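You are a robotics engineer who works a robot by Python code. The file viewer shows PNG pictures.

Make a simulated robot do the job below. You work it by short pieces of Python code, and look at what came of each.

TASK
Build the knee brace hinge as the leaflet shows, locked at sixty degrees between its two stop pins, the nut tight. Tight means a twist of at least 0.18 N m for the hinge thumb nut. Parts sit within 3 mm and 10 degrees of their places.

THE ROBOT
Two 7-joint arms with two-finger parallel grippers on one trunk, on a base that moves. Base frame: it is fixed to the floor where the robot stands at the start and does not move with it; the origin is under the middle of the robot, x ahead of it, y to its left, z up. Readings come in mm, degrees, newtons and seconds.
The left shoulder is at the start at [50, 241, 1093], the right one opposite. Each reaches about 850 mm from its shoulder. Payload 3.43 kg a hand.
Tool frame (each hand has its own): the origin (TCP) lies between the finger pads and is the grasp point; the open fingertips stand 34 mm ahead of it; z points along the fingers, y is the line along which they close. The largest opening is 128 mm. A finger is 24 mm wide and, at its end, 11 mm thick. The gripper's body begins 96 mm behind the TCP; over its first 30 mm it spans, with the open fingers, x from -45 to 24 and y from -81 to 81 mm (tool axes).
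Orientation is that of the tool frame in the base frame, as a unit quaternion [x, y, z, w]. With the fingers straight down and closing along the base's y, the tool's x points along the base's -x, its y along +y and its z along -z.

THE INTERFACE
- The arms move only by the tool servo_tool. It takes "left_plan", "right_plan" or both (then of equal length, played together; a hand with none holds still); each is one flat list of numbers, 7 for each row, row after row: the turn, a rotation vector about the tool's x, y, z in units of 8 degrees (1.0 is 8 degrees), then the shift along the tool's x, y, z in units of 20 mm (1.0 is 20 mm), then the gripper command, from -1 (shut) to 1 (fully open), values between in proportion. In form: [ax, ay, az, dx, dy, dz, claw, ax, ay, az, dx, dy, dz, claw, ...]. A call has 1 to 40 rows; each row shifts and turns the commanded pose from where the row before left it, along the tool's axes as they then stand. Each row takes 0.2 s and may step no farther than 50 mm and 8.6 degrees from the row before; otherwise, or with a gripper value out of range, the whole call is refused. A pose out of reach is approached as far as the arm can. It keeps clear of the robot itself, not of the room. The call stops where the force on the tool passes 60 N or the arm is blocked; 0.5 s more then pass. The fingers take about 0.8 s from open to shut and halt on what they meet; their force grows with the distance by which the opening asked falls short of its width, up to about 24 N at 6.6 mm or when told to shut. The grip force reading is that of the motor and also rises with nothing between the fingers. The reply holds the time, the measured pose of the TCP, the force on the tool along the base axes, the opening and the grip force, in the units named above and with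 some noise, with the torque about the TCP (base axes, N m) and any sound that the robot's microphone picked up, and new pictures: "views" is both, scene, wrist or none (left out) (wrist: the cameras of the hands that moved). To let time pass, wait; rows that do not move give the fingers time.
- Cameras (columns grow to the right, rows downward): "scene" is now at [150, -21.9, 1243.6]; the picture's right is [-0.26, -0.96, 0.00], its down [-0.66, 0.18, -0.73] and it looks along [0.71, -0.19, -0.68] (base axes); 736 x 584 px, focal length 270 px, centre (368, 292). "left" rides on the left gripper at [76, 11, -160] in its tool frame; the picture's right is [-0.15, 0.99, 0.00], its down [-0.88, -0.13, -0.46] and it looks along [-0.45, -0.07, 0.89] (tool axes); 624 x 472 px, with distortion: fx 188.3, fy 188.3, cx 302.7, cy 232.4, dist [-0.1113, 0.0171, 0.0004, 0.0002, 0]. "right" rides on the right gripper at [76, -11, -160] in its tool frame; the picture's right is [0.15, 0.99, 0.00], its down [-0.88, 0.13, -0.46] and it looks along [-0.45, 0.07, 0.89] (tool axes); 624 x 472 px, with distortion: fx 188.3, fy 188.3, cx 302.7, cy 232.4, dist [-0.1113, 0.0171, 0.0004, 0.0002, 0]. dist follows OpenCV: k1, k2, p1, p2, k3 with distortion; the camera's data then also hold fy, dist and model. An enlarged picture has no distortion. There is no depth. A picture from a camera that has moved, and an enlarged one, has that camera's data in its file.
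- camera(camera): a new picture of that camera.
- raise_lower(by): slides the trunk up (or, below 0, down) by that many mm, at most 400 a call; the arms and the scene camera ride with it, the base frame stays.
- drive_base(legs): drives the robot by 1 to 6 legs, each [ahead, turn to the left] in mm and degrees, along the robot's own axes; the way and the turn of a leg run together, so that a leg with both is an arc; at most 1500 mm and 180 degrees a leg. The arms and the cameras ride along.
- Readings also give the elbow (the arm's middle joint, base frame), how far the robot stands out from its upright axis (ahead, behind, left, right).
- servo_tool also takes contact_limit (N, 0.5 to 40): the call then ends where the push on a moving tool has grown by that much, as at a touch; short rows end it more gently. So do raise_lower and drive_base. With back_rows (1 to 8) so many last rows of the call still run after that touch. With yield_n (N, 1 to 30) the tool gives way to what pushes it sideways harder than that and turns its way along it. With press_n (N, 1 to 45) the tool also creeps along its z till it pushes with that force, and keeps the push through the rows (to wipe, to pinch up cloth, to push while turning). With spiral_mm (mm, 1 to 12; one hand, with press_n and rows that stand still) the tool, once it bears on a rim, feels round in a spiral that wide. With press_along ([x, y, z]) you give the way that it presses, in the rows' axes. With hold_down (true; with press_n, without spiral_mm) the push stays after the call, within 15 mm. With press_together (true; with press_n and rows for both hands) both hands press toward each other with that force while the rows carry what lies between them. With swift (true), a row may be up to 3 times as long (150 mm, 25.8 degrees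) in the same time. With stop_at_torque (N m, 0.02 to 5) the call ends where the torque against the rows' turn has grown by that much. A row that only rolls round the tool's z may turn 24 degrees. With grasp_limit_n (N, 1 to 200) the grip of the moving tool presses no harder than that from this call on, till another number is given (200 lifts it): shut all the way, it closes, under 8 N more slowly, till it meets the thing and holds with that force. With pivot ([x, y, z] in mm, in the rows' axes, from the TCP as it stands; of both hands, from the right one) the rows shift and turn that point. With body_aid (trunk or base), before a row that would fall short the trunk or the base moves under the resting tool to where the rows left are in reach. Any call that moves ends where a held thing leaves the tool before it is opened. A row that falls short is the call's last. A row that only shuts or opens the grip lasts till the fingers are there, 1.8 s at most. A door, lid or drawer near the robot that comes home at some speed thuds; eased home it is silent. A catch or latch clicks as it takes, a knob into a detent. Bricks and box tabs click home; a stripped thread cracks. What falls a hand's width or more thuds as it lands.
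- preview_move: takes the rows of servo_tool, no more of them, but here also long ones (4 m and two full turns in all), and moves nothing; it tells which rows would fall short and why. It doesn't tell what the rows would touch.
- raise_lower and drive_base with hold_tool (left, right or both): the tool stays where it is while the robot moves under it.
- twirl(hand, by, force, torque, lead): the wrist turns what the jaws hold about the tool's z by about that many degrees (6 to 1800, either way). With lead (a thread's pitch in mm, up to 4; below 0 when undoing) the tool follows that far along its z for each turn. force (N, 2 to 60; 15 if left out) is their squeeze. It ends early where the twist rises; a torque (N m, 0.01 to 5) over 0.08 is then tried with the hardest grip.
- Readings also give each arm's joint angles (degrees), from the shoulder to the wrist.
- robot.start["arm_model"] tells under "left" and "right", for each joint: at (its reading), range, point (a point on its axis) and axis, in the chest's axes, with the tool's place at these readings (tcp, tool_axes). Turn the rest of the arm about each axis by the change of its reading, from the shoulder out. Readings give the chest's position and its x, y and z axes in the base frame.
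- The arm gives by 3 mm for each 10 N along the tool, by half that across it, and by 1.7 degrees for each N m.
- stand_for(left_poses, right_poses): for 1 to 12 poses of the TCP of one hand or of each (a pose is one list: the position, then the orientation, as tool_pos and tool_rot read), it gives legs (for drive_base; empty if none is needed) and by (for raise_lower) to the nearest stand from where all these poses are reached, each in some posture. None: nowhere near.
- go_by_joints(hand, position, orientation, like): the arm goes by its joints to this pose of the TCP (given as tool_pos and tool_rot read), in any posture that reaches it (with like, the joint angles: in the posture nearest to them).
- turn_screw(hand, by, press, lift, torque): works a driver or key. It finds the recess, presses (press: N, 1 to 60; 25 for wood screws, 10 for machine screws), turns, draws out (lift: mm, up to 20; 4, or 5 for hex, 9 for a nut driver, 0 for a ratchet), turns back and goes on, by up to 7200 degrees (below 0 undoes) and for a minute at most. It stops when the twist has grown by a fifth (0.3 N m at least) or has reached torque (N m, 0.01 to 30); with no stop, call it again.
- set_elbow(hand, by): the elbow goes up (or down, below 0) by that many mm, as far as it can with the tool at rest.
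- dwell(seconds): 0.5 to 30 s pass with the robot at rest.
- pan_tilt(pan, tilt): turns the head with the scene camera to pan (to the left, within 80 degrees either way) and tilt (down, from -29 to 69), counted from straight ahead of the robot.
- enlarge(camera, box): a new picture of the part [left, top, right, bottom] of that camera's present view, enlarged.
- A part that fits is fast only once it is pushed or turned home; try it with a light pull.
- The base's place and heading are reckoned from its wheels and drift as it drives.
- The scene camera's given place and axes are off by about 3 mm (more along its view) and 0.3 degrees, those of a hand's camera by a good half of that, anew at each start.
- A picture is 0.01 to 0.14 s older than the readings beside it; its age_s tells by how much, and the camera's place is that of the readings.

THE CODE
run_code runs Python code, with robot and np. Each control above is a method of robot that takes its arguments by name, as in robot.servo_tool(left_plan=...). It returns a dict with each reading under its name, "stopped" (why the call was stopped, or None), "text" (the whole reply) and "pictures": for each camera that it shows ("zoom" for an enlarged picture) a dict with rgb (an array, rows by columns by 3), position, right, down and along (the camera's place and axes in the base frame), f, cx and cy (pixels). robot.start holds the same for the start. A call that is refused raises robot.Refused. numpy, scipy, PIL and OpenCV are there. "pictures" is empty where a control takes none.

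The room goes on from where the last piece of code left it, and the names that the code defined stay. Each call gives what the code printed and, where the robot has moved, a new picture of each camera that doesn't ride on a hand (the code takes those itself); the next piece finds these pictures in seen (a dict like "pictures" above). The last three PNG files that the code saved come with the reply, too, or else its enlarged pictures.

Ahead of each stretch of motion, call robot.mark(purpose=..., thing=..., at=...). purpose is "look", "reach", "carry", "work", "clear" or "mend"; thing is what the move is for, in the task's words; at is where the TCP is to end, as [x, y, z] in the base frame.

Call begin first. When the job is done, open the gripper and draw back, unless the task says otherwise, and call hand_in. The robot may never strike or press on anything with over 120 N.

Request:
begin()

```text
The code runs in /workdir/runs/start0.
clock: 0.0
left_tool_pos: [499.9, 136.3, 1064.6]
left_tool_rot: [0.0, 1.0, 0.0, 0.0]
left_force: [-0.2, 1.2, -0.1]
left_ft_torque: [0.0, -0.02, -0.03]
left_width: 127.9
left_grip_force: 0.0
left_joint angles: [111.1, 25.0, -84.2, 75.6, -74.4, 108.6, -125.7]
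left_elbow: [319.5, 354.1, 1198.6]
right_tool_pos: [309.4, -207.6, 1051.3]
right_tool_rot: [0.0, 1.0, 0.0, 0.0]
right_force: [-0.2, -1.2, 0.3]
right_ft_torque: [-0.03, 0.0, -0.01]
right_width: 128.2
right_grip_force: 0.1
right_joint angles: [-15.2, 136.7, 45.1, 123.2, -41.3, 81.4, -125.4]
right_elbow: [124.6, -444.5, 1314.4]
trunk travel left (down, up): [-264.0, 137.0]
robot x, y, heading: [2.7, 0.2, 0.1]
stands out: [548.0, 280.0, 420.0, 515.0]
chest position: [0.1, 0.4, 1093.1]
chest axes: [[1.0, 0.0, 0.0], [0.0, 1.0, 0.0], [0.0, 0.0, 1.0]]
head pan, tilt: [-15.3, 42.8]
at 0 s; pictures: scene
```

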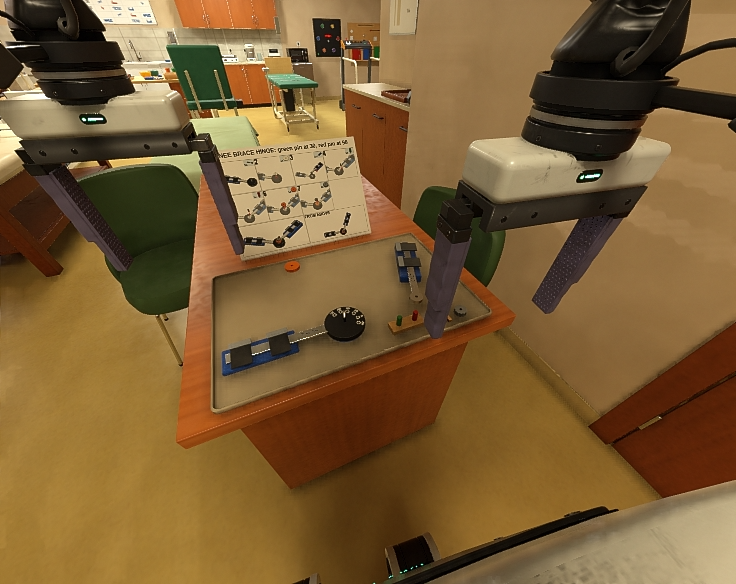

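```python
from PIL import Image
import cv2
def save(p,name):
    Image.fromarray(np.asarray(p['rgb']).astype(np.uint8)).save(name)
r=robot.enlarge(camera='scene',box=[210,130,380,265]); z1=r['pictures']['zoom']; save(z1,'z1.png')
print(r['text'], z1['rgb'].shape)
r=robot.enlarge(camera='scene',box=[200,220,500,420]); z2=r['pictures']['zoom']; save(z2,'z2.png')
print({k:v for k,v in z2.items() if k!='rgb'})
print(robot.start.keys()); print(robot.start['arm_model'])
```

```text
4.33 times; it has an f, cx and cy of its own (584, 736, 3)
{'position': array([ 150. ,  -21.9, 1243.6]), 'right': array([-0.2643, -0.9644,  0.    ]), 'down': array([-0.6559,  0.1797, -0.7332]), 'along': array([ 0.7071, -0.1938, -0.6801]), 'f': 661.2, 'cx': 412.2, 'cy': 223.3, 'age_s': 0.03}
dict_keys(['stopped', 'text', 'clock', 'left_tool_pos', 'left_tool_rot', 'left_force', 'left_ft_torque', 'left_width', 'left_grip_force', 'left_joint angles', 'left_elbow', 'right_tool_pos', 'right_tool_rot', 'right_force', 'right_ft_torque', 'right_width', 'right_grip_force', 'right_joint angles', 'right_elbow', 'trunk travel left (down, up)', 'robot x, y, heading', 'stands out', 'chest position', 'chest axes', 'head pan, tilt', 'pictures', 'arm_model'])
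{'left': {'at': [111.13, 25.02, -84.17, 75.64, -74.36, 108.64, -125.73], 'range': [[-66.0, 170.0], [-23.0, 147.0], [-147.0, 147.0], [2.0, 144.0], [-164.0, 164.0], [-115.0, 115.0], [-172.0, 172.0]], 'point': [[50.0, 176.7, 0.0], [50.0, 241.1, 0.0], [128.6, 280.5, 30.4], [319.1, 354.2, 106.2], [387.0, 293.1, 142.0], [500.1, 136.4, 207.2], [500.1, 136.4, 152.2]], 'axis': [[0.0, -1.0, 0.0], [-0.3605, 0.0, 0.9328], [-0.8452, -0.423, -0.3266], [0.3987, -0.0921, -0.9124], [-0.5544, 0.7684, -0.3198], [0.811, 0.585, -0.0002], [0.0, 0.0003, 1.0]], 'slides': [False, False, False, False, False, False, False], 'tcp': [500.1, 136.3, -28.8], 'tool_axes': [[-1.0, -0.0013, 0.0], [-0.0013, 1.0, -0.0003], [0.0, -0.0003, -1.0]]}, 'right': {'at': [-15.25, 136.69, 45.07, 123.18, -41.34, 81.43, -125.35], 'range': [[-66.0, 170.0], [-23.0, 147.0], [-147.0, 147.0], [2.0, 144.0], [-164.0, 164.0], [-115.0, 115.0], [-172.0, 172.0]], 'point': [[50.0, -176.8, 0.0], [50.0, -241.2, 0.0], [67.8, -304.9, 65.3], [125.5, -443.5, 223.3], [192.5, -371.9, 224.0], [309.3, -207.4, 193.9], [309.3, -207.3, 138.9]], 'axis': [[0.0, -1.0, 0.0], [-0.9648, 0.0, 0.263], [0.1914, -0.686, 0.702], [-0.5557, 0.5138, 0.6536], [0.5724, 0.8066, -0.1474], [-0.8155, 0.5788, 0.0003], [0.0006, 0.0015, -1.0]], 'slides': [False, False, False, False, False, False, False], 'tcp': [309.4, -207.0, -42.1], 'tool_axes': [[-1.0, 0.0002, -0.0006], [0.0002, 1.0, 0.0015], [0.0006, 0.0015, -1.0]]}}
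at 0 s; pictures: z1.png, z2.png
```

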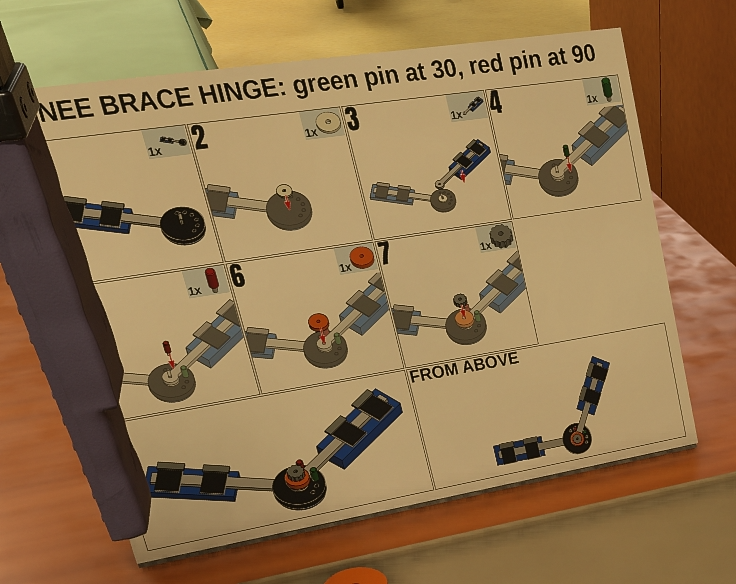

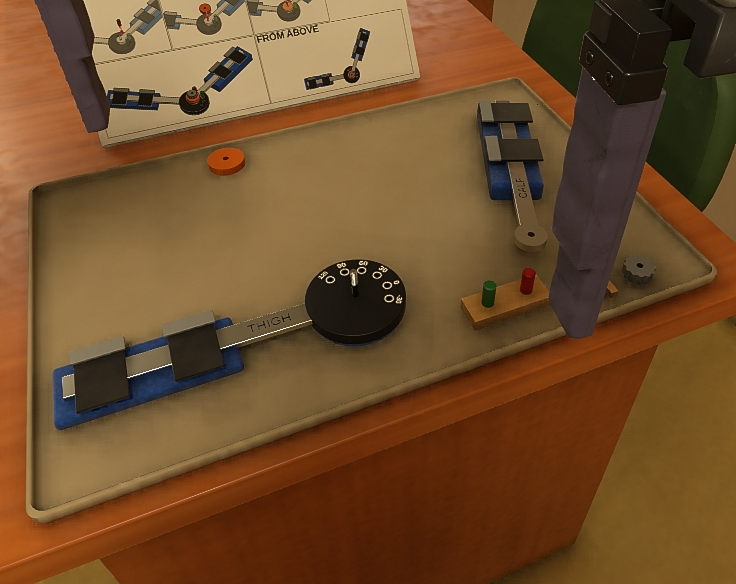

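```python
def zoom(cam,box,name=None):
    r=robot.enlarge(camera=cam,box=box); z=r['pictures']['zoom']
    if name: save(z,name)
    return z
za=zoom('scene',[255,145,365,190],'a.png')
zb=zoom('scene',[235,180,345,225],'b.png')
zc=zoom('scene',[240,205,370,255],'c.png')
```

```text
at 0 s; pictures: a.png, b.png, c.png
```

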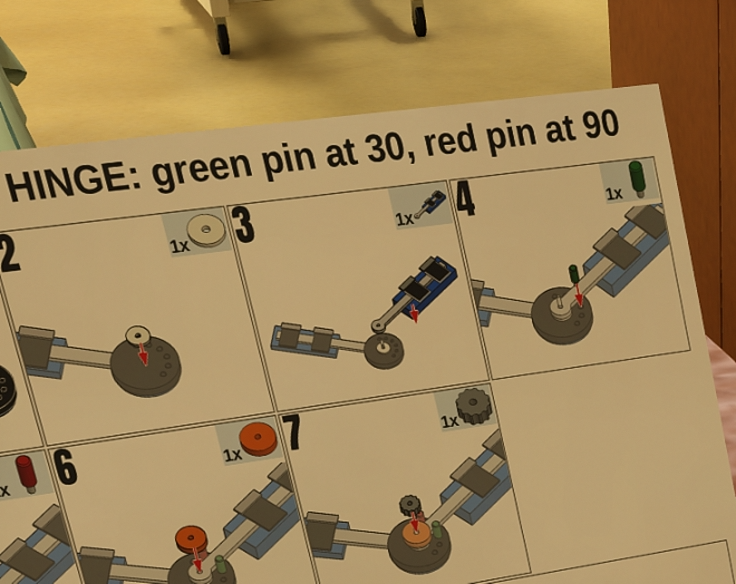

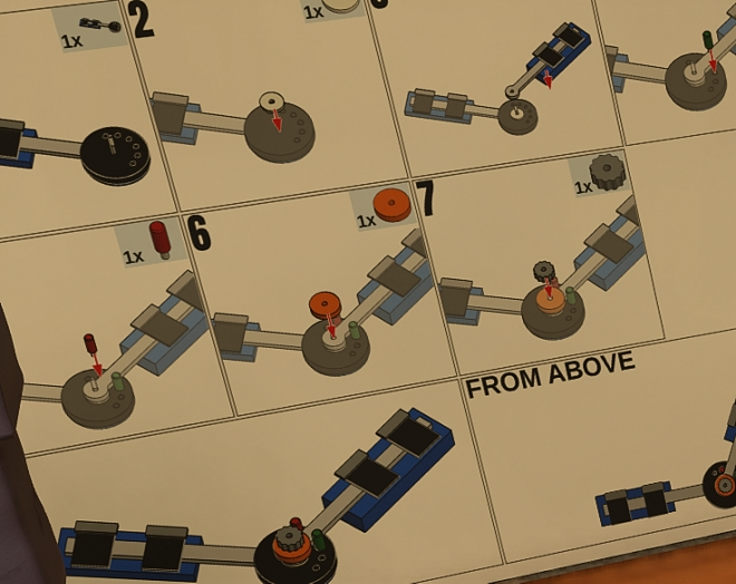

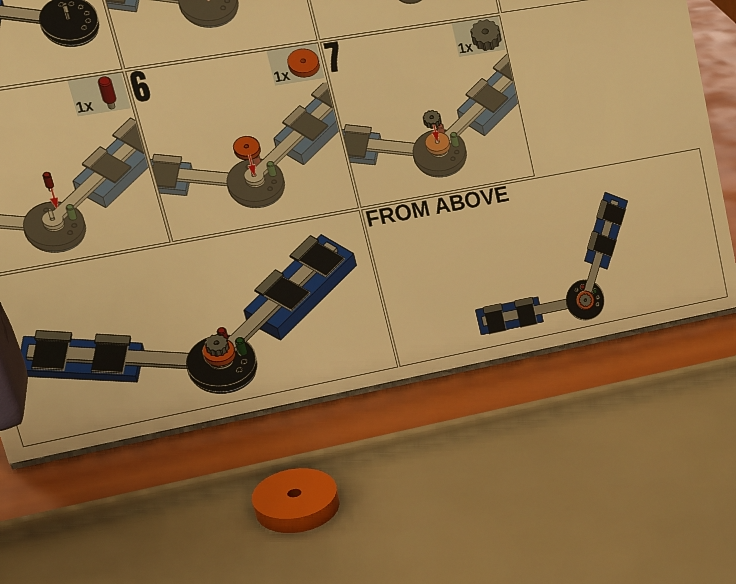

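```python
L0=robot.camera(camera='left')['pictures']['left']; R0=robot.camera(camera='right')['pictures']['right']
save(L0,'l.png'); save(R0,'r.png')
print({k:v for k,v in L0.items() if k!='rgb'});print({k:v for k,v in R0.items() if k!='rgb'})
zd=zoom('scene',[310,290,380,350],'d.png')
```

```text
{'position': array([ 424.6,  147.6, 1222.7]), 'right': array([1.444e-01, 9.895e-01, 2.000e-04]), 'down': array([ 0.8814, -0.1287,  0.4545]), 'along': array([ 0.4498, -0.0654, -0.8907]), 'f': 188.3, 'cx': 302.7, 'cy': 232.4, 'fy': 188.3, 'dist': array([-0.1113,  0.0171,  0.0004,  0.0002,  0.    ]), 'model': 'radial', 'age_s': 0.035}
{'position': array([ 232.2, -219.9, 1212.2]), 'right': array([-0.1455,  0.9894,  0.0018]), 'down': array([0.8807, 0.1287, 0.4559]), 'along': array([ 0.4509,  0.0679, -0.8899]), 'f': 188.3, 'cx': 302.7, 'cy': 232.4, 'fy': 188.3, 'dist': array([-0.1113,  0.0171,  0.0004,  0.0002,  0.    ]), 'model': 'radial', 'age_s': 0.025}
at 0 s; pictures: l.png, r.png, d.png
```

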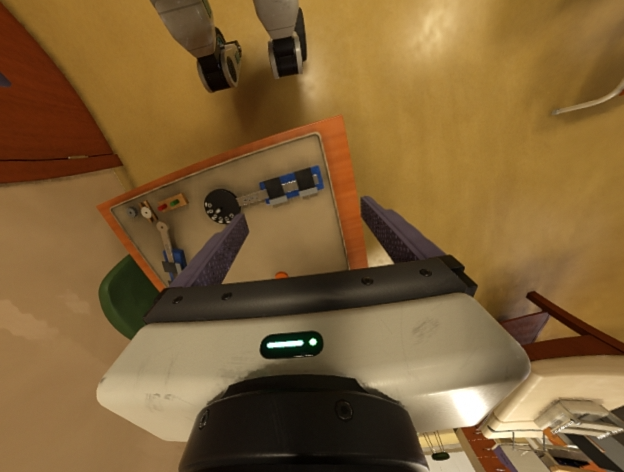

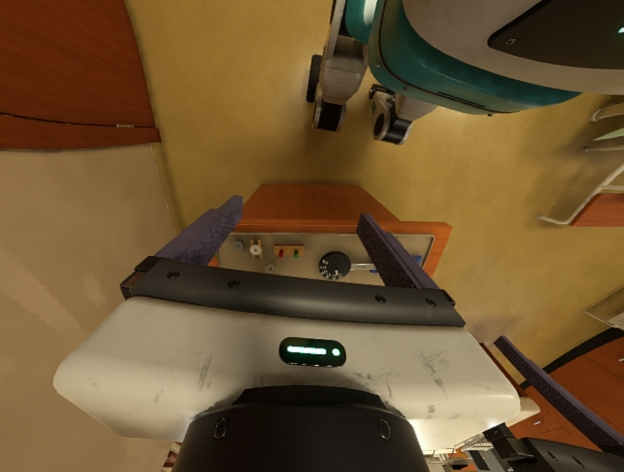

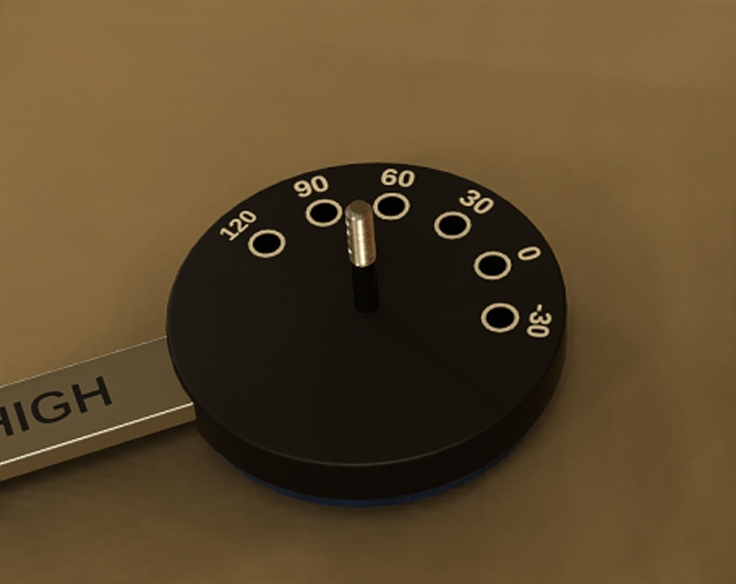

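```python
ze=zoom('right',[225,225,315,290],'a.png')
zf=zoom('left',[115,175,205,245],'b.png')
zg=zoom('scene',[380,275,480,345],'c.png')
for z in (ze,zf,zg): print({k:v for k,v in z.items() if k!='rgb'})
```

```text
{'position': array([ 232.2, -219.9, 1212.2]), 'right': array([-0.1455,  0.9894,  0.0018]), 'down': array([0.8807, 0.1287, 0.4559]), 'along': array([ 0.4509,  0.0679, -0.8899]), 'f': 1269.3, 'cx': 540.0, 'cy': 60.9, 'age_s': 0.025}
{'position': array([ 424.6,  147.6, 1222.7]), 'right': array([1.444e-01, 9.895e-01, 2.000e-04]), 'down': array([ 0.8814, -0.1287,  0.4545]), 'along': array([ 0.4498, -0.0654, -0.8907]), 'f': 1034.9, 'cx': 1178.3, 'cy': 377.0, 'age_s': 0.035}
{'position': array([ 150. ,  -21.9, 1243.6]), 'right': array([-0.2643, -0.9644,  0.    ]), 'down': array([-0.6559,  0.1797, -0.7332]), 'along': array([ 0.7071, -0.1938, -0.6801]), 'f': 1983.7, 'cx': -88.3, 'cy': 159.5, 'age_s': 0.03}
at 0 s; pictures: a.png, b.png, c.png
```

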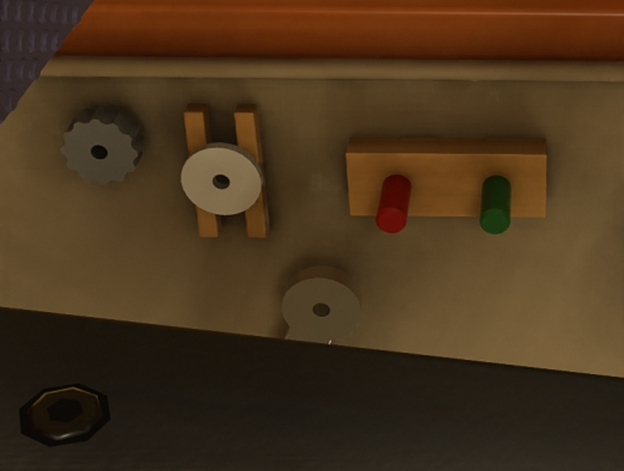

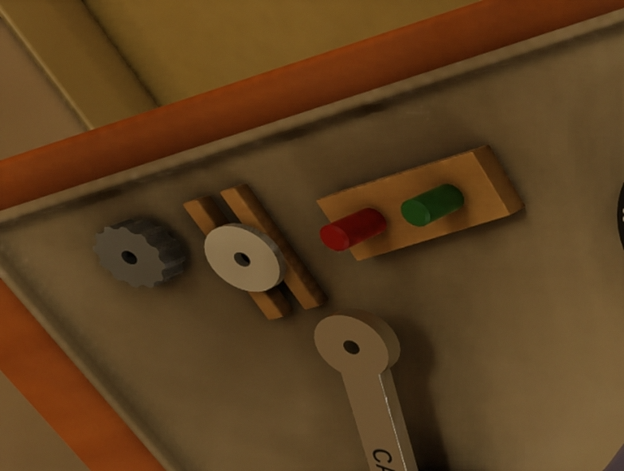

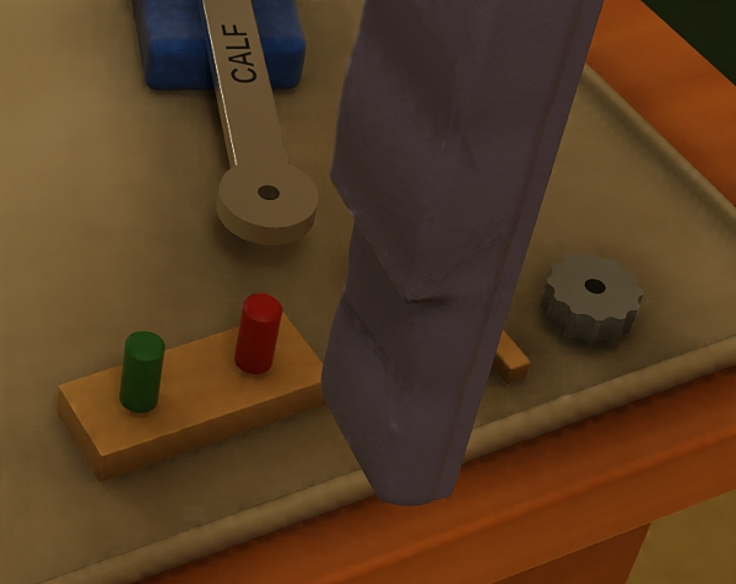

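```python
np.set_printoptions(precision=2,suppress=True,linewidth=160)
def ray(p,u,v):
    if 'dist' in p and p.get('dist') is not None:
        K=np.array([[p['f'],0,p['cx']],[0,p.get('fy',p['f']),p['cy']],[0,0,1]])
        x,y=cv2.undistortPointsIter(np.array([[[u,v]]],float),K,np.array(p['dist']),None,None,(3,100,1e-9))[0,0]
    else:
        x,y=(u-p['cx'])/p['f'],(v-p['cy'])/p['f']
    d=np.array(p['right'])*x+np.array(p['down'])*y+np.array(p['along'])
    return np.array(p['position'],float),d/np.linalg.norm(d)
def tri(*obs):
    A=np.zeros((3,3));b=np.zeros(3);rs=[]
    for p,u,v in obs:
        o,d=ray(p,u,v);M=np.eye(3)-np.outer(d,d);A+=M;b+=M@o;rs.append((o,d))
    X=np.linalg.solve(A,b)
    return X,np.array([np.linalg.norm(np.cross(X-o,d)) for o,d in rs])
def onz(p,u,v,z):
    o,d=ray(p,u,v);return o+d*(z-o[2])/d[2]
def proj(p,X):
    q=np.array(X)-p['position'];x=q@p['right']/(q@p['along']);y=q@p['down']/(q@p['along'])
    if 'dist' in p:
        k1,k2,p1,p2,k3=p['dist'];r2=x*x+y*y;s=1+k1*r2+k2*r2*r2
        x,y=x*s+2*p1*x*y+p2*(r2+2*x*x),y*s+p1*(r2+2*y*y)+2*p2*x*y
    return np.array([p['cx']+p['f']*x,p['cy']+p['f']*y])
print('nut',tri((ze,99,152),(zf,129.5,257.5),(zg,595,286.5)))
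print('washer',tri((ze,221,181.5),(zf,242,259)))
print('calf hole',tri((ze,321,310),(zf,351,347),(zg,268.5,192.5)))
print('red top',tri((ze,391.5,219),(zf,334,237),(zg,261.5,305)))
print('green top',tri((ze,495,220),(zf,416,211.5),(zg,145,343)))
zh=zoom('right',[310,240,362,290],'a.png')
zi=zoom('left',[195,180,255,232],'b.png')
zj=zoom('scene',[370,230,450,310],'c.png')
```

```text
nut (array([ 521.58, -355.89,  772.25]), array([0.72, 0.71, 0.74]))
washer (array([ 530.18, -307.73,  769.43]), array([0.52, 0.52]))
calf hole (array([ 572.82, -259.99,  791.42]), array([0.7 , 0.94, 0.72]))
red top (array([ 520.36, -235.01,  797.55]), array([0.95, 0.9 , 1.47]))
green top (array([ 514.86, -194.85,  797.63]), array([0.87, 1.19, 1.59]))
at 0 s; pictures: a.png, b.png, c.png
```

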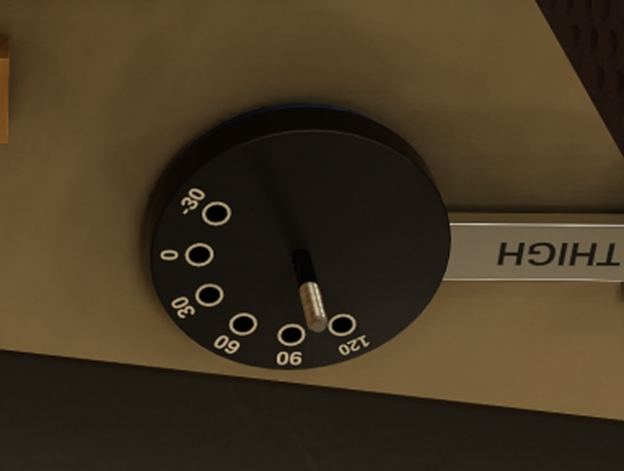

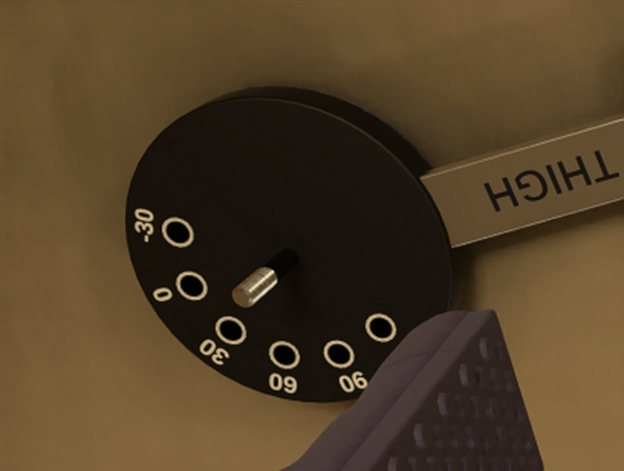

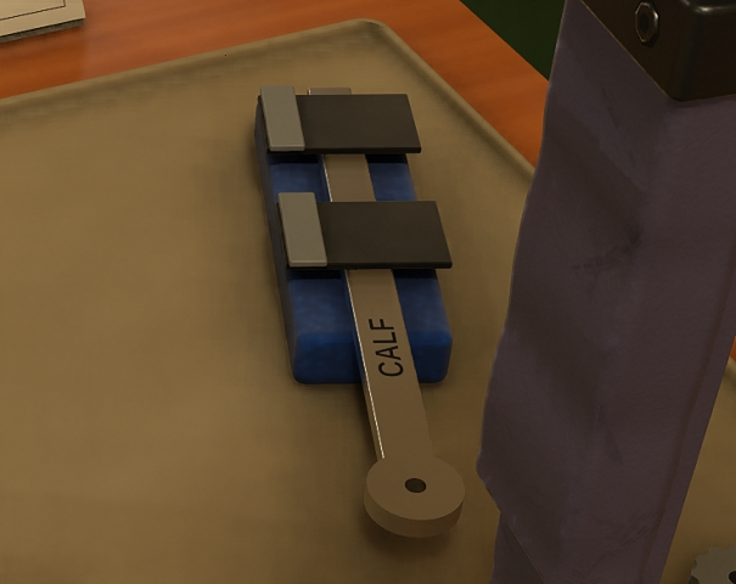

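```python
H={-30:((500,317.5),(216.5,213.5),(178,232)),0:((492.5,265),(199.5,254.5),(192,285.5)),30:((452.5,225),(209.5,294.5),(230.5,330.5)),
60:((391,206.5),(243.5,324),(284.5,355)),90:((323.5,213),(291,334.5),(339,354)),120:((267,243.5),(342,324.5),(381,327.5))}
HP={}
for k,(a,b,c) in H.items():
    X,e=tri((zd,*a),(zh,*b),(zi,*c));HP[k]=X;print(k,X,e)
print('bolt top',tri((zd,358,208),(zh,317,324),(zi,242,296)))
# circle fit
A=[];b=[]
for k,X in HP.items():
    t=np.radians(k);A+=[[1,0,np.cos(t),-np.sin(t)],[0,1,np.sin(t),np.cos(t)]];b+=[X[0],X[1]]
s=np.linalg.lstsq(np.array(A),np.array(b),rcond=None)[0];print(s,np.hypot(s[2],s[3]),np.degrees(np.arctan2(s[3],s[2])))
zk=zoom('left',[140,215,215,290],'a.png')
zl=zoom('scene',[265,245,320,290],'b.png')
zm=zoom('scene',[210,310,330,390],'c.png')
```

```text
-30 [ 537.86 -106.72  780.87] [0.97 0.65 0.61]
0 [ 553.87 -108.81  780.94] [1.03 0.66 0.71]
30 [ 568.7  -102.66  781.09] [1.02 0.67 0.61]
60 [578.41 -89.69 781.26] [0.94 0.6  0.68]
90 [580.48 -73.73 781.25] [1.06 0.7  0.73]
120 [574.07 -58.78 781.51] [1.05 0.66 0.7 ]
bolt top (array([549.38, -77.84, 813.66]), array([1.27, 0.83, 0.96]))
[549.57 -77.96   4.27 -30.85] 31.147985054539873 -82.12832896890139
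at 0 s; pictures: a.png, b.png, c.png
```

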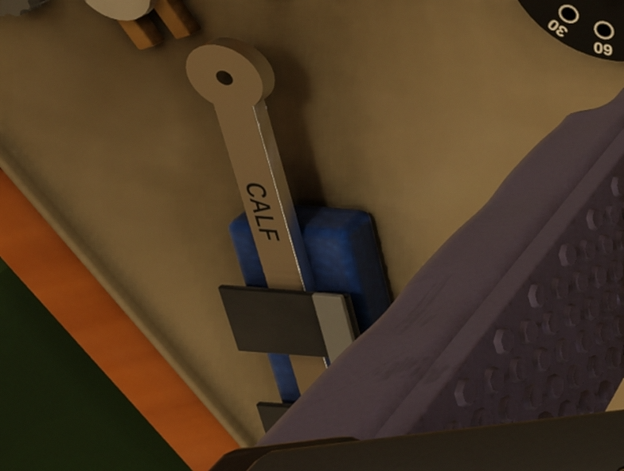

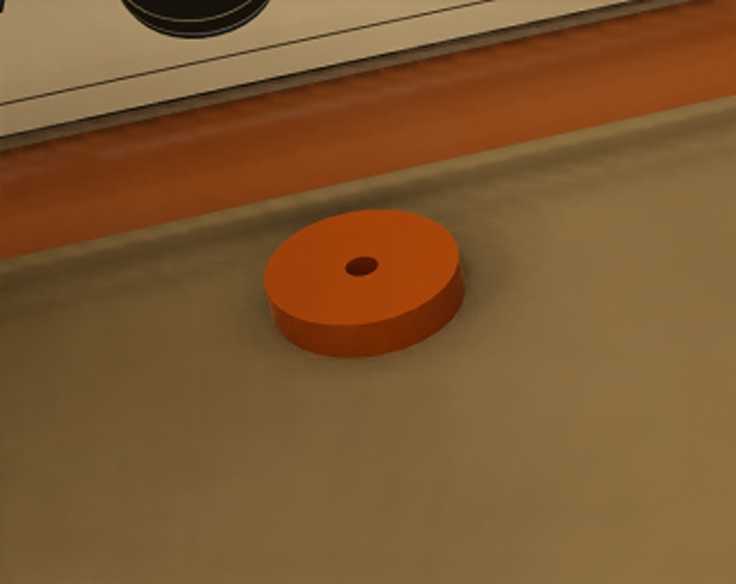

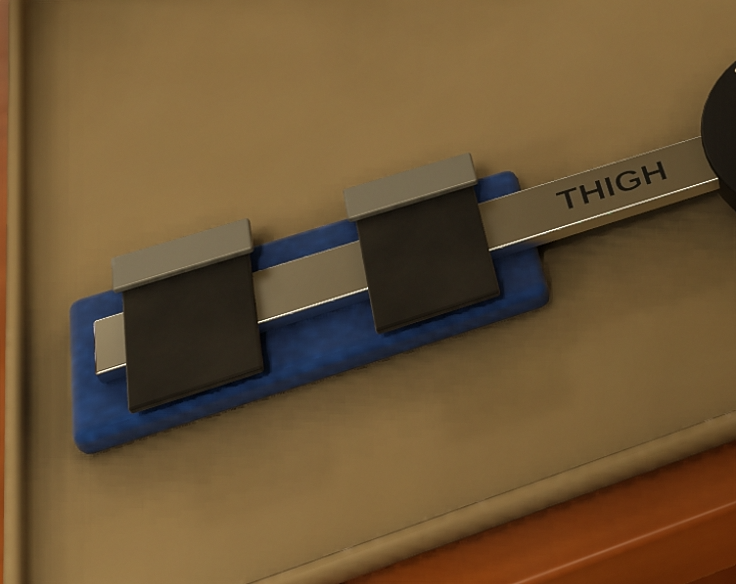

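```python
print('calf hole',tri((zk,224.5,78),(zj,415.5,485.5),(ze,321,310)))
print('strap near right corner',tri((zk,220,287),(zj,452,264)))
print('strap far right corner',tri((zk,240,350),(zj,435,201)))
print('buckle near right corner',tri((zk,313,294),(zj,327,262)))
print('strap2 near right corner',tri((zk,258,404),(zj,421,149)))
for n,(u,v) in dict(l0=(384,457),r0=(434,455),l1=(347,270),r1=(391,270),l2=(323,155),r2=(364,155),lend=(309,88),rend=(351,88),eyeL=(366,485),eyeR=(465,488)).items():
    print(n,onz(zj,u,v,791.4))
for n,(u,v) in dict(l0=(214,104),r0=(254,106),l1=(267,288),r1=(303,289)).items():
    print('k',n,onz(zk,u,v,791.4))
# pad
for n,(u,v) in dict(padL=(294,337),padR=(452,337)).items():
    print(n,onz(zj,u,v,783))
for n,(u,v) in dict(padL=(294,382),padR=(447,381)).items():
    print(n,onz(zj,u,v,760))
# block
print('block top corner',tri((ze,546,155),(zf,474,151),(zg,101,456)))
print('block bottom corner',tri((ze,544,140),(zf,488,146),(zg,102,479)))
print('block top corner2',tri((ze,546,217),(zf,508,214),(zg,59,387)))
print('block top corner3',tri((ze,349,215),(zf,358,260),(zg,285,312)))
print('washer',onz(ze,181,181,769.4),onz(ze,262,182,769.4))
print('washer hole',onz(ze,212,181,769.4),onz(ze,230,182,769.4))
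print('nut',onz(ze,60,151,772.3),onz(ze,139,153,772.3))
print('red',onz(ze,376,219,797.5),onz(ze,407,219,797.5))
print('rails',[onz(ze,u,v,766.5) for u,v in [(184,112),(203,112),(199,237),(218,237),(234,112),(254,112),(248,238),(267,238)]])
print('rail corner', tri((ze,184,112),(zf,183,204),(zg,529,360)))
print('bolt dia',onz(zh,308,322,812),onz(zh,327,320,812))
print('hole dia',onz(zh,281,334.5,781),onz(zh,301,334.5,781))
print('disc',onz(zh,151,255,781),onz(zh,450,245,781))
print('cap',[onz(zl,u,v,769) for u,v in [(362,266),(265,280),(459,254)]])
zn=zoom('left',[260,255,305,290],'a.png')
zo=zoom('scene',[322,208,356,240],'b.png')
zp=zoom('scene',[268,226,296,252],'c.png')
```

```text
calf hole (array([ 572.98, -260.07,  791.21]), array([0.91, 0.65, 0.64]))
strap near right corner (array([ 678.5 , -318.06,  793.36]), array([0.98, 0.98]))
strap far right corner (array([ 716.6 , -327.44,  793.94]), array([1.11, 1.11]))
buckle near right corner (array([ 686.68, -270.78,  797.6 ]), array([1.17, 1.17]))
strap2 near right corner (array([ 752.21, -336.78,  793.18]), array([1.1, 1.1]))
l0 [ 589.3  -255.07  791.4 ]
r0 [ 585.77 -271.72  791.4 ]
l1 [ 689.05 -280.84  791.4 ]
r1 [ 684.69 -296.77  791.4 ]
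l2 [ 762.66 -299.33  791.4 ]
r2 [ 758.28 -315.29  791.4 ]
lend [ 810.88 -311.44  791.4 ]
rend [ 806.2  -328.55  791.4 ]
eyeL [ 578.16 -244.12  791.4 ]
eyeR [ 568.15 -275.23  791.4 ]
k l0 [ 583.54 -270.31  791.4 ]
k r0 [ 587.1  -252.95  791.4 ]
k l1 [ 682.77 -296.17  791.4 ]
k r1 [ 685.92 -278.84  791.4 ]
padL [ 666.54 -252.1   783.  ]
padR [ 651.2 -308.1  783. ]
padL [ 667.33 -254.35  760.  ]
padR [ 652.66 -310.06  760.  ]
block top corner (array([ 497.85, -176.92,  771.44]), array([0.72, 0.86, 1.05]))
block bottom corner (array([ 498.17, -177.94,  759.65]), array([0.61, 0.53, 0.92]))
block top corner2 (array([ 526.48, -172.95,  773.09]), array([0.41, 0.28, 0.54]))
block top corner3 (array([ 538.52, -253.85,  770.87]), array([0.61, 1.05, 0.84]))
washer [ 532.91 -324.3   769.4 ] [ 528.58 -291.29  769.4 ]
washer hole [ 531.06 -311.67  769.4 ] [ 530.48 -304.33  769.4 ]
nut [ 523.57 -372.19  772.3 ] [ 519.91 -340.64  772.3 ]
red [ 520.53 -241.75  797.5 ] [ 518.77 -229.72  797.5 ]
rails [array([ 501.63, -324.38,  766.5 ]), array([ 500.53, -316.81,  766.5 ]), array([ 562.07, -316.92,  766.5 ]), array([ 560.91, -308.94,  766.5 ]), array([ 498.72, -304.46,  766.5 ]), array([ 497.56, -296.5 ,  766.5 ]), array([ 559.59, -296.32,  766.5 ]), array([ 558.42, -288.34,  766.5 ])]
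rail corner (array([ 502.68, -323.78,  765.51]), array([0.94, 0.8 , 1.3 ]))
bolt dia [549.91 -80.91 812.  ] [548.38 -75.54 812.  ]
hole dia [580.71 -77.51 781.  ] [579.79 -71.2  781.  ]
disc [ 555.73 -124.28  781.  ] [538.63 -33.52 781.  ]
cap [array([810.46,  25.19, 769.  ]), array([810.95,  46.3 , 769.  ]), array([809.23,   3.94, 769.  ])]
at 0 s; pictures: a.png, b.png, c.png
```

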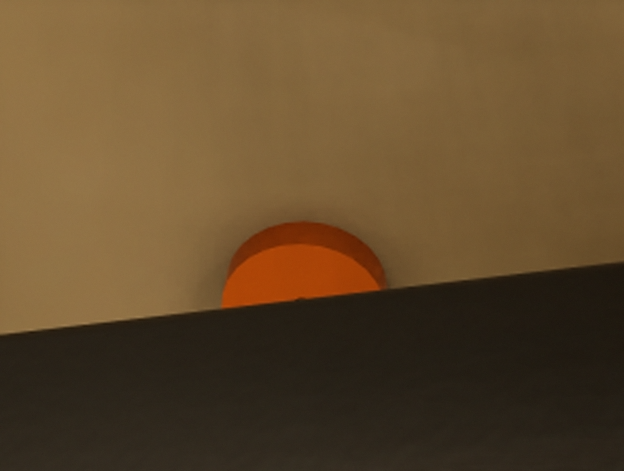

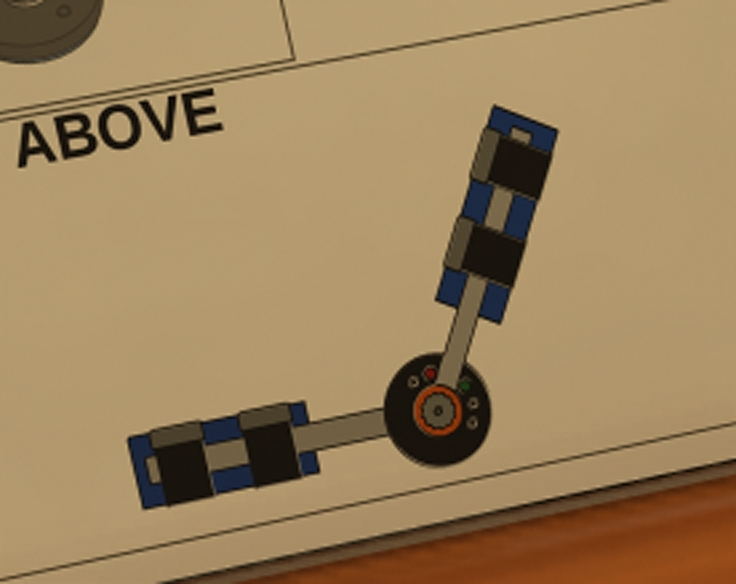

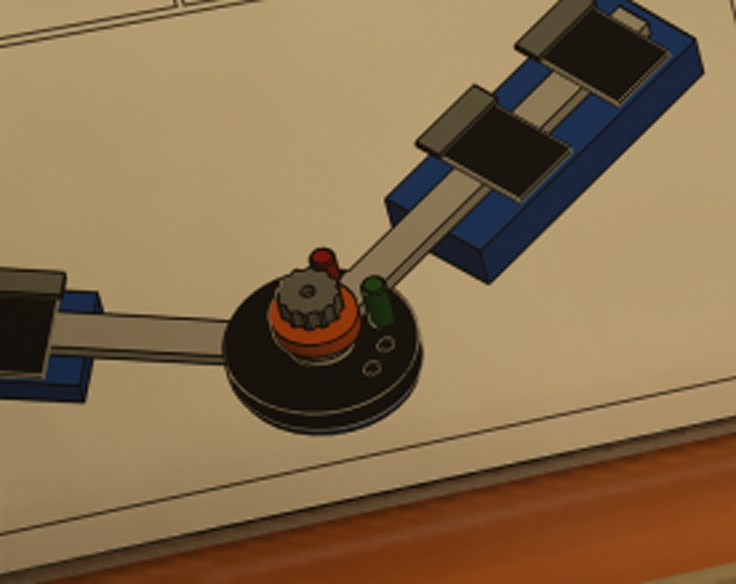

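```python
S0=robot.start['pictures']['scene']
print('cap',tri((zl,362,266),(zn,301,307)))
print('table corners',tri((S0,176,441),(L0,344,119)),tri((S0,515,317),(L0,97,207)))
print('pedestal foot',onz(S0,291,489,0),onz(S0,436,423,0))
print('wheels',onz(L0,215,92,60),onz(L0,287,78,60),onz(R0,327,131,60),onz(R0,395,145,60))
print('leaflet',onz(S0,243,260,757),onz(S0,371,233,757))
print('tray',[onz(S0,u,v,765) for u,v in [(213,277),(410,236),(491,313),(214,411)]])
from scipy.spatial.transform import Rotation as Rot
def Rdown(yaw):
    # yaw: heading turn about base z from the start orientation (closing along base y)
    return Rot.from_euler('z',yaw,degrees=True)*Rot.from_quat([0,1,0,0])
def pose(p,R): return list(map(float,p))+list(map(float,R.as_quat()))
rp=[pose([530,-308,797],Rdown(8)),pose([700,-293,805],Rdown(-14)),pose([671,-127,840],Rdown(-22)),pose([515,-195,815],Rdown(8)),pose([522,-356,800],Rdown(0)),pose([550,-78,850],Rdown(0))]
lp=[pose([810,25,796],Rdown(0)),pose([550,-78,850],Rdown(-22))]
r=robot.stand_for(left_poses=lp,right_poses=rp);print(r['text'])
r=robot.stand_for(right_poses=rp);print(r['text'])
zq=zoom('scene',[400,180,640,350],'a.png')
zr=zoom('scene',[10,110,270,290],'b.png')
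```

```text
cap (array([800.91,  25.54, 774.59]), array([1.43, 1.43]))
table corners (array([393.85, 247.15, 748.09]), array([1.56, 1.56])) (array([ 487.56, -494.56,  743.72]), array([2.29, 2.29]))
pedestal foot [460.03 196.03   0.  ] [ 535.85 -441.58    0.  ]
wheels [ 105.62 -281.72   60.  ] [112.02 111.23  60.  ] [171.54 -90.68  60.  ] [174.35 315.06  60.  ]
leaflet [894.68 168.6  757.  ] [ 943.93 -250.29  757.  ]
tray [array([820.5 , 240.77, 765.  ]), array([ 877.5 , -367.81,  765.  ]), array([ 497.55, -424.36,  765.  ]), array([421.05, 186.27, 765.  ])]
legs: None
by: None
legs: [[150.0, 0.0]]
by: 0.0
at 0 s; pictures: scene, a.png, b.png
```

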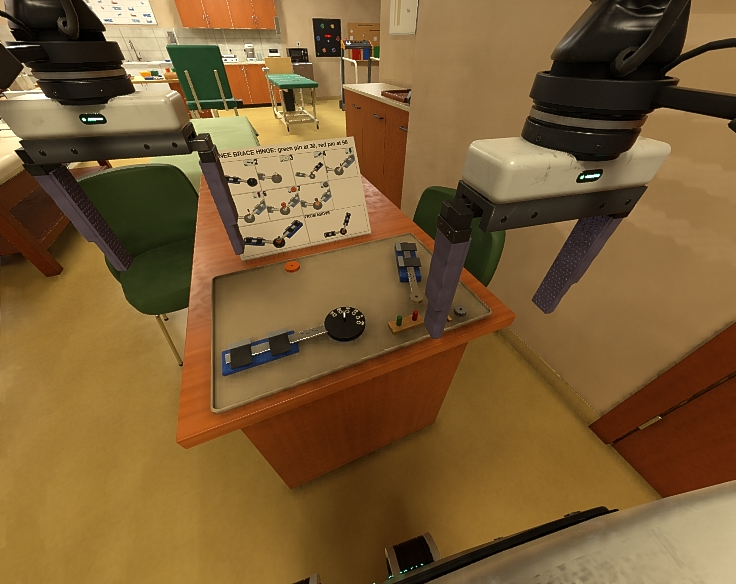

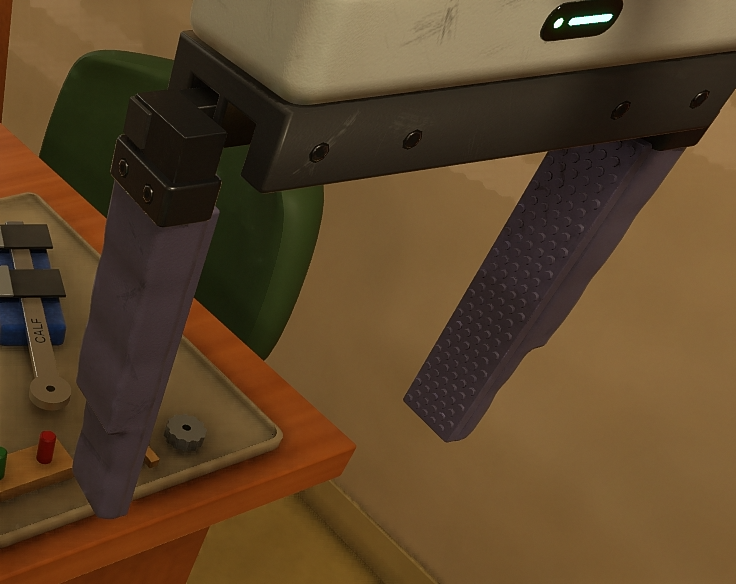

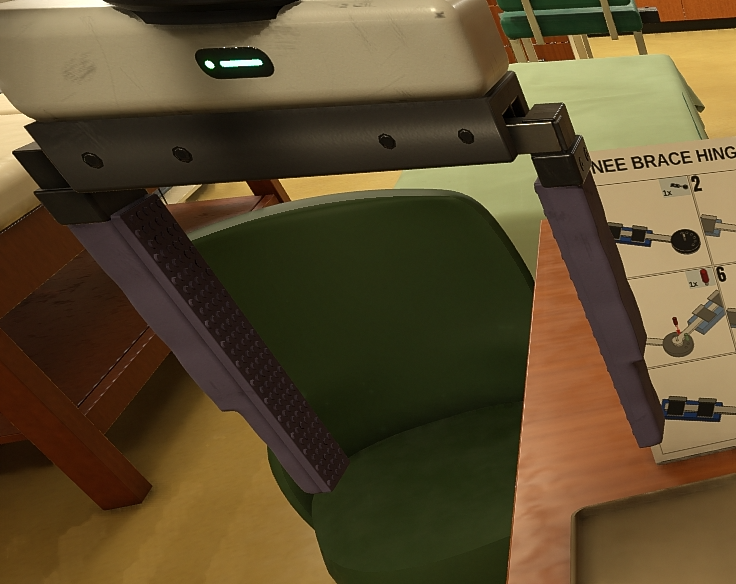

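```python
print('wheelR',tri((L0,215,92),(R0,327,131),(S0,412,537)))
print('wheelL',tri((L0,287,78),(R0,395,145),(S0,303,577)))
AM=robot.start['arm_model']
def fk(h,q):
    m=AM[h];R=np.eye(3);t=np.zeros(3);pts=[]
    for i in range(7):
        a=np.array(m['axis'][i]);a=a/np.linalg.norm(a);p=np.array(m['point'][i])
        pts.append(R@p+t)
        Ri=Rot.from_rotvec(a*np.radians(q[i]-m['at'][i])).as_matrix()
        t=R@(p-Ri@p)+t;R=R@Ri
    return R@np.array(m['tcp'])+t,R@np.array(m['tool_axes']).T,pts
from scipy.optimize import least_squares
def ik(h,p,Rm,q0,w=0.02):
    rg=np.array(AM[h]['range'])
    def f(q):
        P,R,_=fk(h,q);return np.r_[P-p,np.degrees(Rot.from_matrix(R@Rm.T).as_rotvec())*4,w*(q-q0)]
    s=least_squares(f,np.clip(q0,rg[:,0]+3.1,rg[:,1]-3.1),bounds=(rg[:,0]+3,rg[:,1]-3))
    return s.x,np.linalg.norm(s.fun[:6])
def tochest(p,R,st):
    Rz=Rot.from_euler('z',st[2],degrees=True)
    return Rz.inv().apply(np.array(p,float)-[st[0],st[1],st[3]]),(Rz.inv()*R).as_matrix()
for st in [(150,0,0,1093),(200,0,0,1093),(180,-19,-12,1093),(170,-22,-15,1093)]:
    print(st)
    for h,ps in (('right',rp),('left',lp)):
        q=np.array(AM[h]['at'])
        for P in ps:
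            p,Rm=tochest(P[:3],Rot.from_quat(P[3:]),st);q,e=ik(h,p,Rm,q);print(' ',h,P[:3],q.round(0),round(e,1),fk(h,q)[2][3].round(0))
```

```text
wheelR (array([ 196.43, -137.54,  430.92]), array([13.12,  7.46,  5.99]))
wheelL (array([200.12, 120.67, 442.41]), array([14.4 , 16.5 , 18.02]))
(150, 0, 0, 1093)
  right [530.0, -308.0, 797.0] [ -48.  129.   24.  119.  -80.   52. -138.] 0.0 [ 210. -479.  120.]
  right [700.0, -293.0, 805.0] [ -63.  144.   36.   84.  -60.   55. -137.] 20.6 [ 287. -414.  103.]
  right [671.0, -127.0, 840.0] [ -63.  144.   53.  101.  -72.   57. -103.] 63.9 [ 287. -410.  107.]
  right [515.0, -195.0, 815.0] [ -60.  138.   46.  124.  -83.   59. -116.] 0.0 [ 266. -436.  109.]
  right [522.0, -356.0, 800.0] [ -53.  110.   36.  118.  -88.   68. -138.] 0.0 [ 154. -529.   57.]
  right [550.0, -78.0, 850.0] [ -63.  144.   60.  119.  -77.   60. -105.] 49.7 [ 287. -409.  110.]
  left [810.0, 25.0, 796.0] [  84.  -16.  -94.    8.  -89.   79. -157.] 27.1 [341. 138. -30.]
  left [550.0, -78.0, 850.0] [  93.   -0.  -94.   86.  -87.   86. -116.] 0.0 [360. 219.  13.]
(200, 0, 0, 1093)
  right [530.0, -308.0, 797.0] [ -42.  121.   20.  130.  -88.   55. -132.] 0.0 [ 177. -502.  110.]
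  right [700.0, -293.0, 805.0] [ -62.  141.   37.   91.  -65.   58. -131.] 0.0 [ 278. -426.  101.]
  right [671.0, -127.0, 840.0] [-63. 144.  54. 107. -74.  59. -97.] 43.3 [ 287. -410.  108.]
  right [515.0, -195.0, 815.0] [ -59.  135.   46.  135.  -89.   61. -107.] 0.0 [ 254. -450.  105.]
  right [522.0, -356.0, 800.0] [ -55.   97.   41.  129.  -96.   76. -135.] 0.0 [ 102. -547.   18.]
  right [550.0, -78.0, 850.0] [-63. 144.  62. 127. -79.  61. -97.] 40.9 [ 287. -409.  110.]
  left [810.0, 25.0, 796.0] [  85.   -8.  -96.   26.  -87.   83. -146.] 0.0 [353. 177. -27.]
  left [550.0, -78.0, 850.0] [  93.    0.  -94.   96.  -88.   86. -106.] 0.0 [360. 222.  14.]
(180, -19, -12, 1093)
  right [530.0, -308.0, 797.0] [ -58.  144.   38.  116.  -77.   52. -137.] 0.0 [ 278. -413.  123.]
  right [700.0, -293.0, 805.0] [ -63.  144.   45.   96.  -70.   50. -131.] 79.8 [ 287. -412.  105.]
  right [671.0, -127.0, 840.0] [ -63.  144.   58.  111.  -76.   48. -103.] 130.8 [ 287. -410.  109.]
  right [515.0, -195.0, 815.0] [ -63.  144.   54.  125.  -83.   56. -120.] 37.3 [ 287. -410.  108.]
  right [522.0, -356.0, 800.0] [ -63.  130.   45.  115.  -83.   62. -135.] 0.0 [ 243. -470.   84.]
  right [550.0, -78.0, 850.0] [ -63.  144.   63.  126.  -79.   52. -109.] 111.8 [ 287. -409.  111.]
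  left [810.0, 25.0, 796.0] [  86.   19.  -96.   53.  -89.   82. -134.] 0.0 [349. 323. -22.]
  left [550.0, -78.0, 850.0] [  93.   18.  -94.  108.  -89.   86. -101.] 0.0 [351. 318.  12.]
(170, -22, -15, 1093)
  right [530.0, -308.0, 797.0] [ -63.  144.   45.  112.  -78.   55. -139.] 9.0 [ 287. -412.  105.]
  right [700.0, -293.0, 805.0] [ -63.  144.   47.   97.  -71.   47. -132.] 105.4 [ 287. -412.  106.]
  right [671.0, -127.0, 840.0] [ -63.  144.   58.  112.  -76.   46. -105.] 154.7 [ 287. -410.  109.]
  right [515.0, -195.0, 815.0] [ -63.  144.   54.  124.  -82.   54. -124.] 55.9 [ 287. -410.  108.]
  right [522.0, -356.0, 800.0] [ -63.  138.   44.  110.  -79.   59. -138.] 0.0 [ 270. -438.   96.]
  right [550.0, -78.0, 850.0] [ -63.  144.   63.  125.  -79.   50. -112.] 130.9 [ 287. -409.  111.]
  left [810.0, 25.0, 796.0] [  86.   24.  -96.   55.  -89.   82. -134.] 0.0 [341. 347. -21.]
  left [550.0, -78.0, 850.0] [  93.   23.  -94.  109.  -89.   86. -100.] 0.0 [344. 342.  12.]
at 0 s; pictures: none, as the robot has not moved
```

```python
lp=[pose([810,25,796],Rdown(0)),pose([550,-78,850],Rdown(-22)),pose([538,0,800],Rdown(-82))]
for st in [(170,-12,-8,1093),(160,-14,-10,1093),(160,-17,-12,1093)]:
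    print(st)
    for h,ps in (('right',rp),('left',lp)):
        q=np.array([100,40,-90,100,-80,90,-120.])
        for P in ps:
            p,Rm=tochest(P[:3],Rot.from_quat(P[3:]),st);q,e=ik(h,p,Rm,q);print(' ',h,P[:3],q.round(0),round(e,1),fk(h,q)[2][3].round(0))
za=zoom('right',[270,0,470,170],'a.png')
zb=zoom('left',[140,0,340,130],'b.png')
```

```text
(170, -12, -8, 1093)
  right [530.0, -308.0, 797.0] [  89.   57. -101.  117.  -96.   80. -135.] 0.0 [ 235. -490.   -6.]
  right [700.0, -293.0, 805.0] [  88.   31.  -97.   72.  -89.   82. -133.] 0.0 [ 326. -384.  -12.]
  right [671.0, -127.0, 840.0] [  91.   14.  -95.   77.  -88.   86. -104.] 0.0 [ 355. -300.    5.]
  right [515.0, -195.0, 815.0] [  91.   40.  -99.  120.  -94.   82. -115.] 0.0 [ 301. -424.   -0.]
  right [522.0, -356.0, 800.0] [  90.   65. -101.  117.  -95.   80. -136.] 0.0 [ 200. -513.   -3.]
  right [550.0, -78.0, 850.0] [  94.   17.  -95.  104.  -88.   85. -101.] 0.0 [ 352. -310.   18.]
  left [810.0, 25.0, 796.0] [  86.    6.  -97.   36.  -87.   83. -143.] 0.0 [359. 255. -24.]
  left [550.0, -78.0, 850.0] [  93.   12.  -95.  101.  -87.   85. -106.] 0.0 [357. 286.  17.]
  left [538.0, 0.0, 800.0] [  91.   26. -102.  114.  -94.   79. -165.] 0.0 [338. 357.   0.]
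(160, -14, -10, 1093)
  right [530.0, -308.0, 797.0] [  89.   52. -100.  113.  -95.   80. -137.] 0.0 [ 255. -474.   -7.]
  right [700.0, -293.0, 805.0] [  88.   25.  -96.   65.  -89.   83. -136.] 0.0 [ 338. -356.  -14.]
  right [671.0, -127.0, 840.0] [  91.   10.  -95.   70.  -87.   86. -107.] 0.0 [ 359. -274.    4.]
  right [515.0, -195.0, 815.0] [  91.   36.  -99.  116.  -93.   82. -117.] 0.0 [ 313. -406.   -0.]
  right [522.0, -356.0, 800.0] [  90.   60. -101.  113.  -94.   80. -137.] 0.0 [ 224. -499.   -3.]
  right [550.0, -78.0, 850.0] [  94.   13.  -95.  100.  -87.   85. -104.] 0.0 [ 356. -292.   17.]
  left [810.0, 25.0, 796.0] [  86.    9.  -97.   35.  -86.   83. -143.] 0.0 [359. 268. -24.]
  left [550.0, -78.0, 850.0] [  93.   15.  -95.  101.  -88.   85. -106.] 0.0 [354. 302.  17.]
  left [538.0, 0.0, 800.0] [  91.   29. -102.  115.  -94.   79. -166.] 0.0 [332. 372.  -0.]
(160, -17, -12, 1093)
  right [530.0, -308.0, 797.0] [  89.   49. -100.  111.  -94.   80. -137.] 0.0 [ 269. -461.   -7.]
  right [700.0, -293.0, 805.0] [  88.   21.  -96.   62.  -89.   83. -138.] 0.0 [ 346. -335.  -15.]
  right [671.0, -127.0, 840.0] [  91.    6.  -95.   67.  -87.   86. -109.] 0.0 [ 360. -254.    3.]
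  right [515.0, -195.0, 815.0] [  90.   33.  -99.  114.  -93.   82. -118.] 0.0 [ 322. -391.   -1.]
  right [522.0, -356.0, 800.0] [  90.   56. -101.  111.  -94.   80. -137.] 0.0 [ 240. -487.   -4.]
  right [550.0, -78.0, 850.0] [  93.   10.  -95.   97.  -87.   85. -105.] 0.0 [ 358. -276.   17.]
  left [810.0, 25.0, 796.0] [  86.   14.  -97.   42.  -87.   82. -140.] 0.0 [355. 297. -22.]
  left [550.0, -78.0, 850.0] [  94.   18.  -95.  104.  -88.   85. -105.] 0.0 [350. 318.  17.]
  left [538.0, 0.0, 800.0] [  91.   32. -102.  117.  -95.   79. -164.] 0.0 [324. 387.   0.]
at 0 s; pictures: a.png, b.png
```

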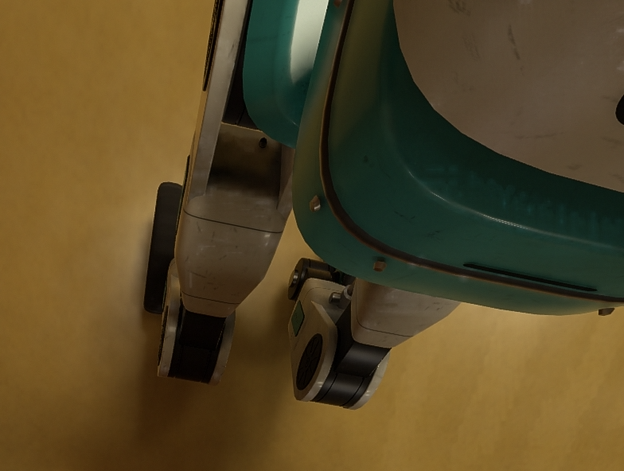

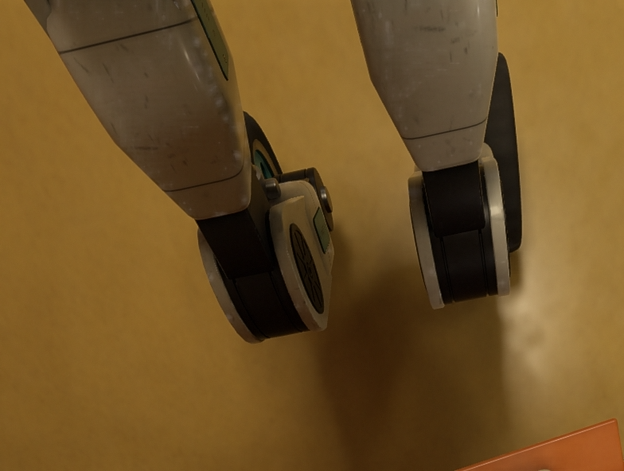

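```python
print([proj(S0,[460,196,z]) for z in (0,300,500,600)])
ok=abs(np.interp(430,[proj(S0,[460,196,z])[1] for z in (600,500,300,0)],[proj(S0,[460,196,z])[0] for z in (600,500,300,0)])-241)<6
print(ok)
if ok:
    robot.mark(purpose='reach',thing='washer and the other hinge parts',at=[440,-273,1051])
    r=robot.drive_base(legs=[[168,-10]]);print(r['text']);last=r
```

```text
[array([291.04, 489.01]), array([271.86, 465.7 ]), array([252.7 , 442.42]), array([239.94, 426.91])]
True
clock: 1.7
left_tool_pos: [680.2, 36.7, 1064.1]
left_tool_rot: [0.084, 0.996, 0.0, 0.0]
left_force: [0.2, -0.2, -0.5]
left_ft_torque: [0.01, 0.04, 0.0]
left_width: 127.9
left_grip_force: 0.1
left_joint angles: [111.1, 25.0, -84.2, 75.7, -74.4, 108.6, -125.6]
left_elbow: [538.0, 282.4, 1197.5]
right_tool_pos: [434.5, -269.2, 1050.0]
right_tool_rot: [0.084, 0.996, 0.001, -0.001]
right_force: [0.2, -0.9, 0.5]
right_ft_torque: [-0.01, 0.02, 0.01]
right_width: 128.2
right_grip_force: 0.1
right_joint angles: [-15.2, 136.7, 45.1, 123.2, -41.3, 81.4, -125.3]
right_elbow: [214.9, -472.1, 1316.9]
trunk travel left (down, up): [-264.0, 137.0]
robot x, y, heading: [164.6, -9.9, -9.6]
stands out: [548.0, 280.0, 420.0, 515.0]
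chest position: [164.2, -13.5, 1093.5]
chest axes: [[0.9858, -0.1677, -0.0004], [0.1677, 0.9858, 0.0001], [0.0004, -0.0002, 1.0]]
head pan, tilt: [-15.3, 42.9]
at 2 s; pictures: scene
```

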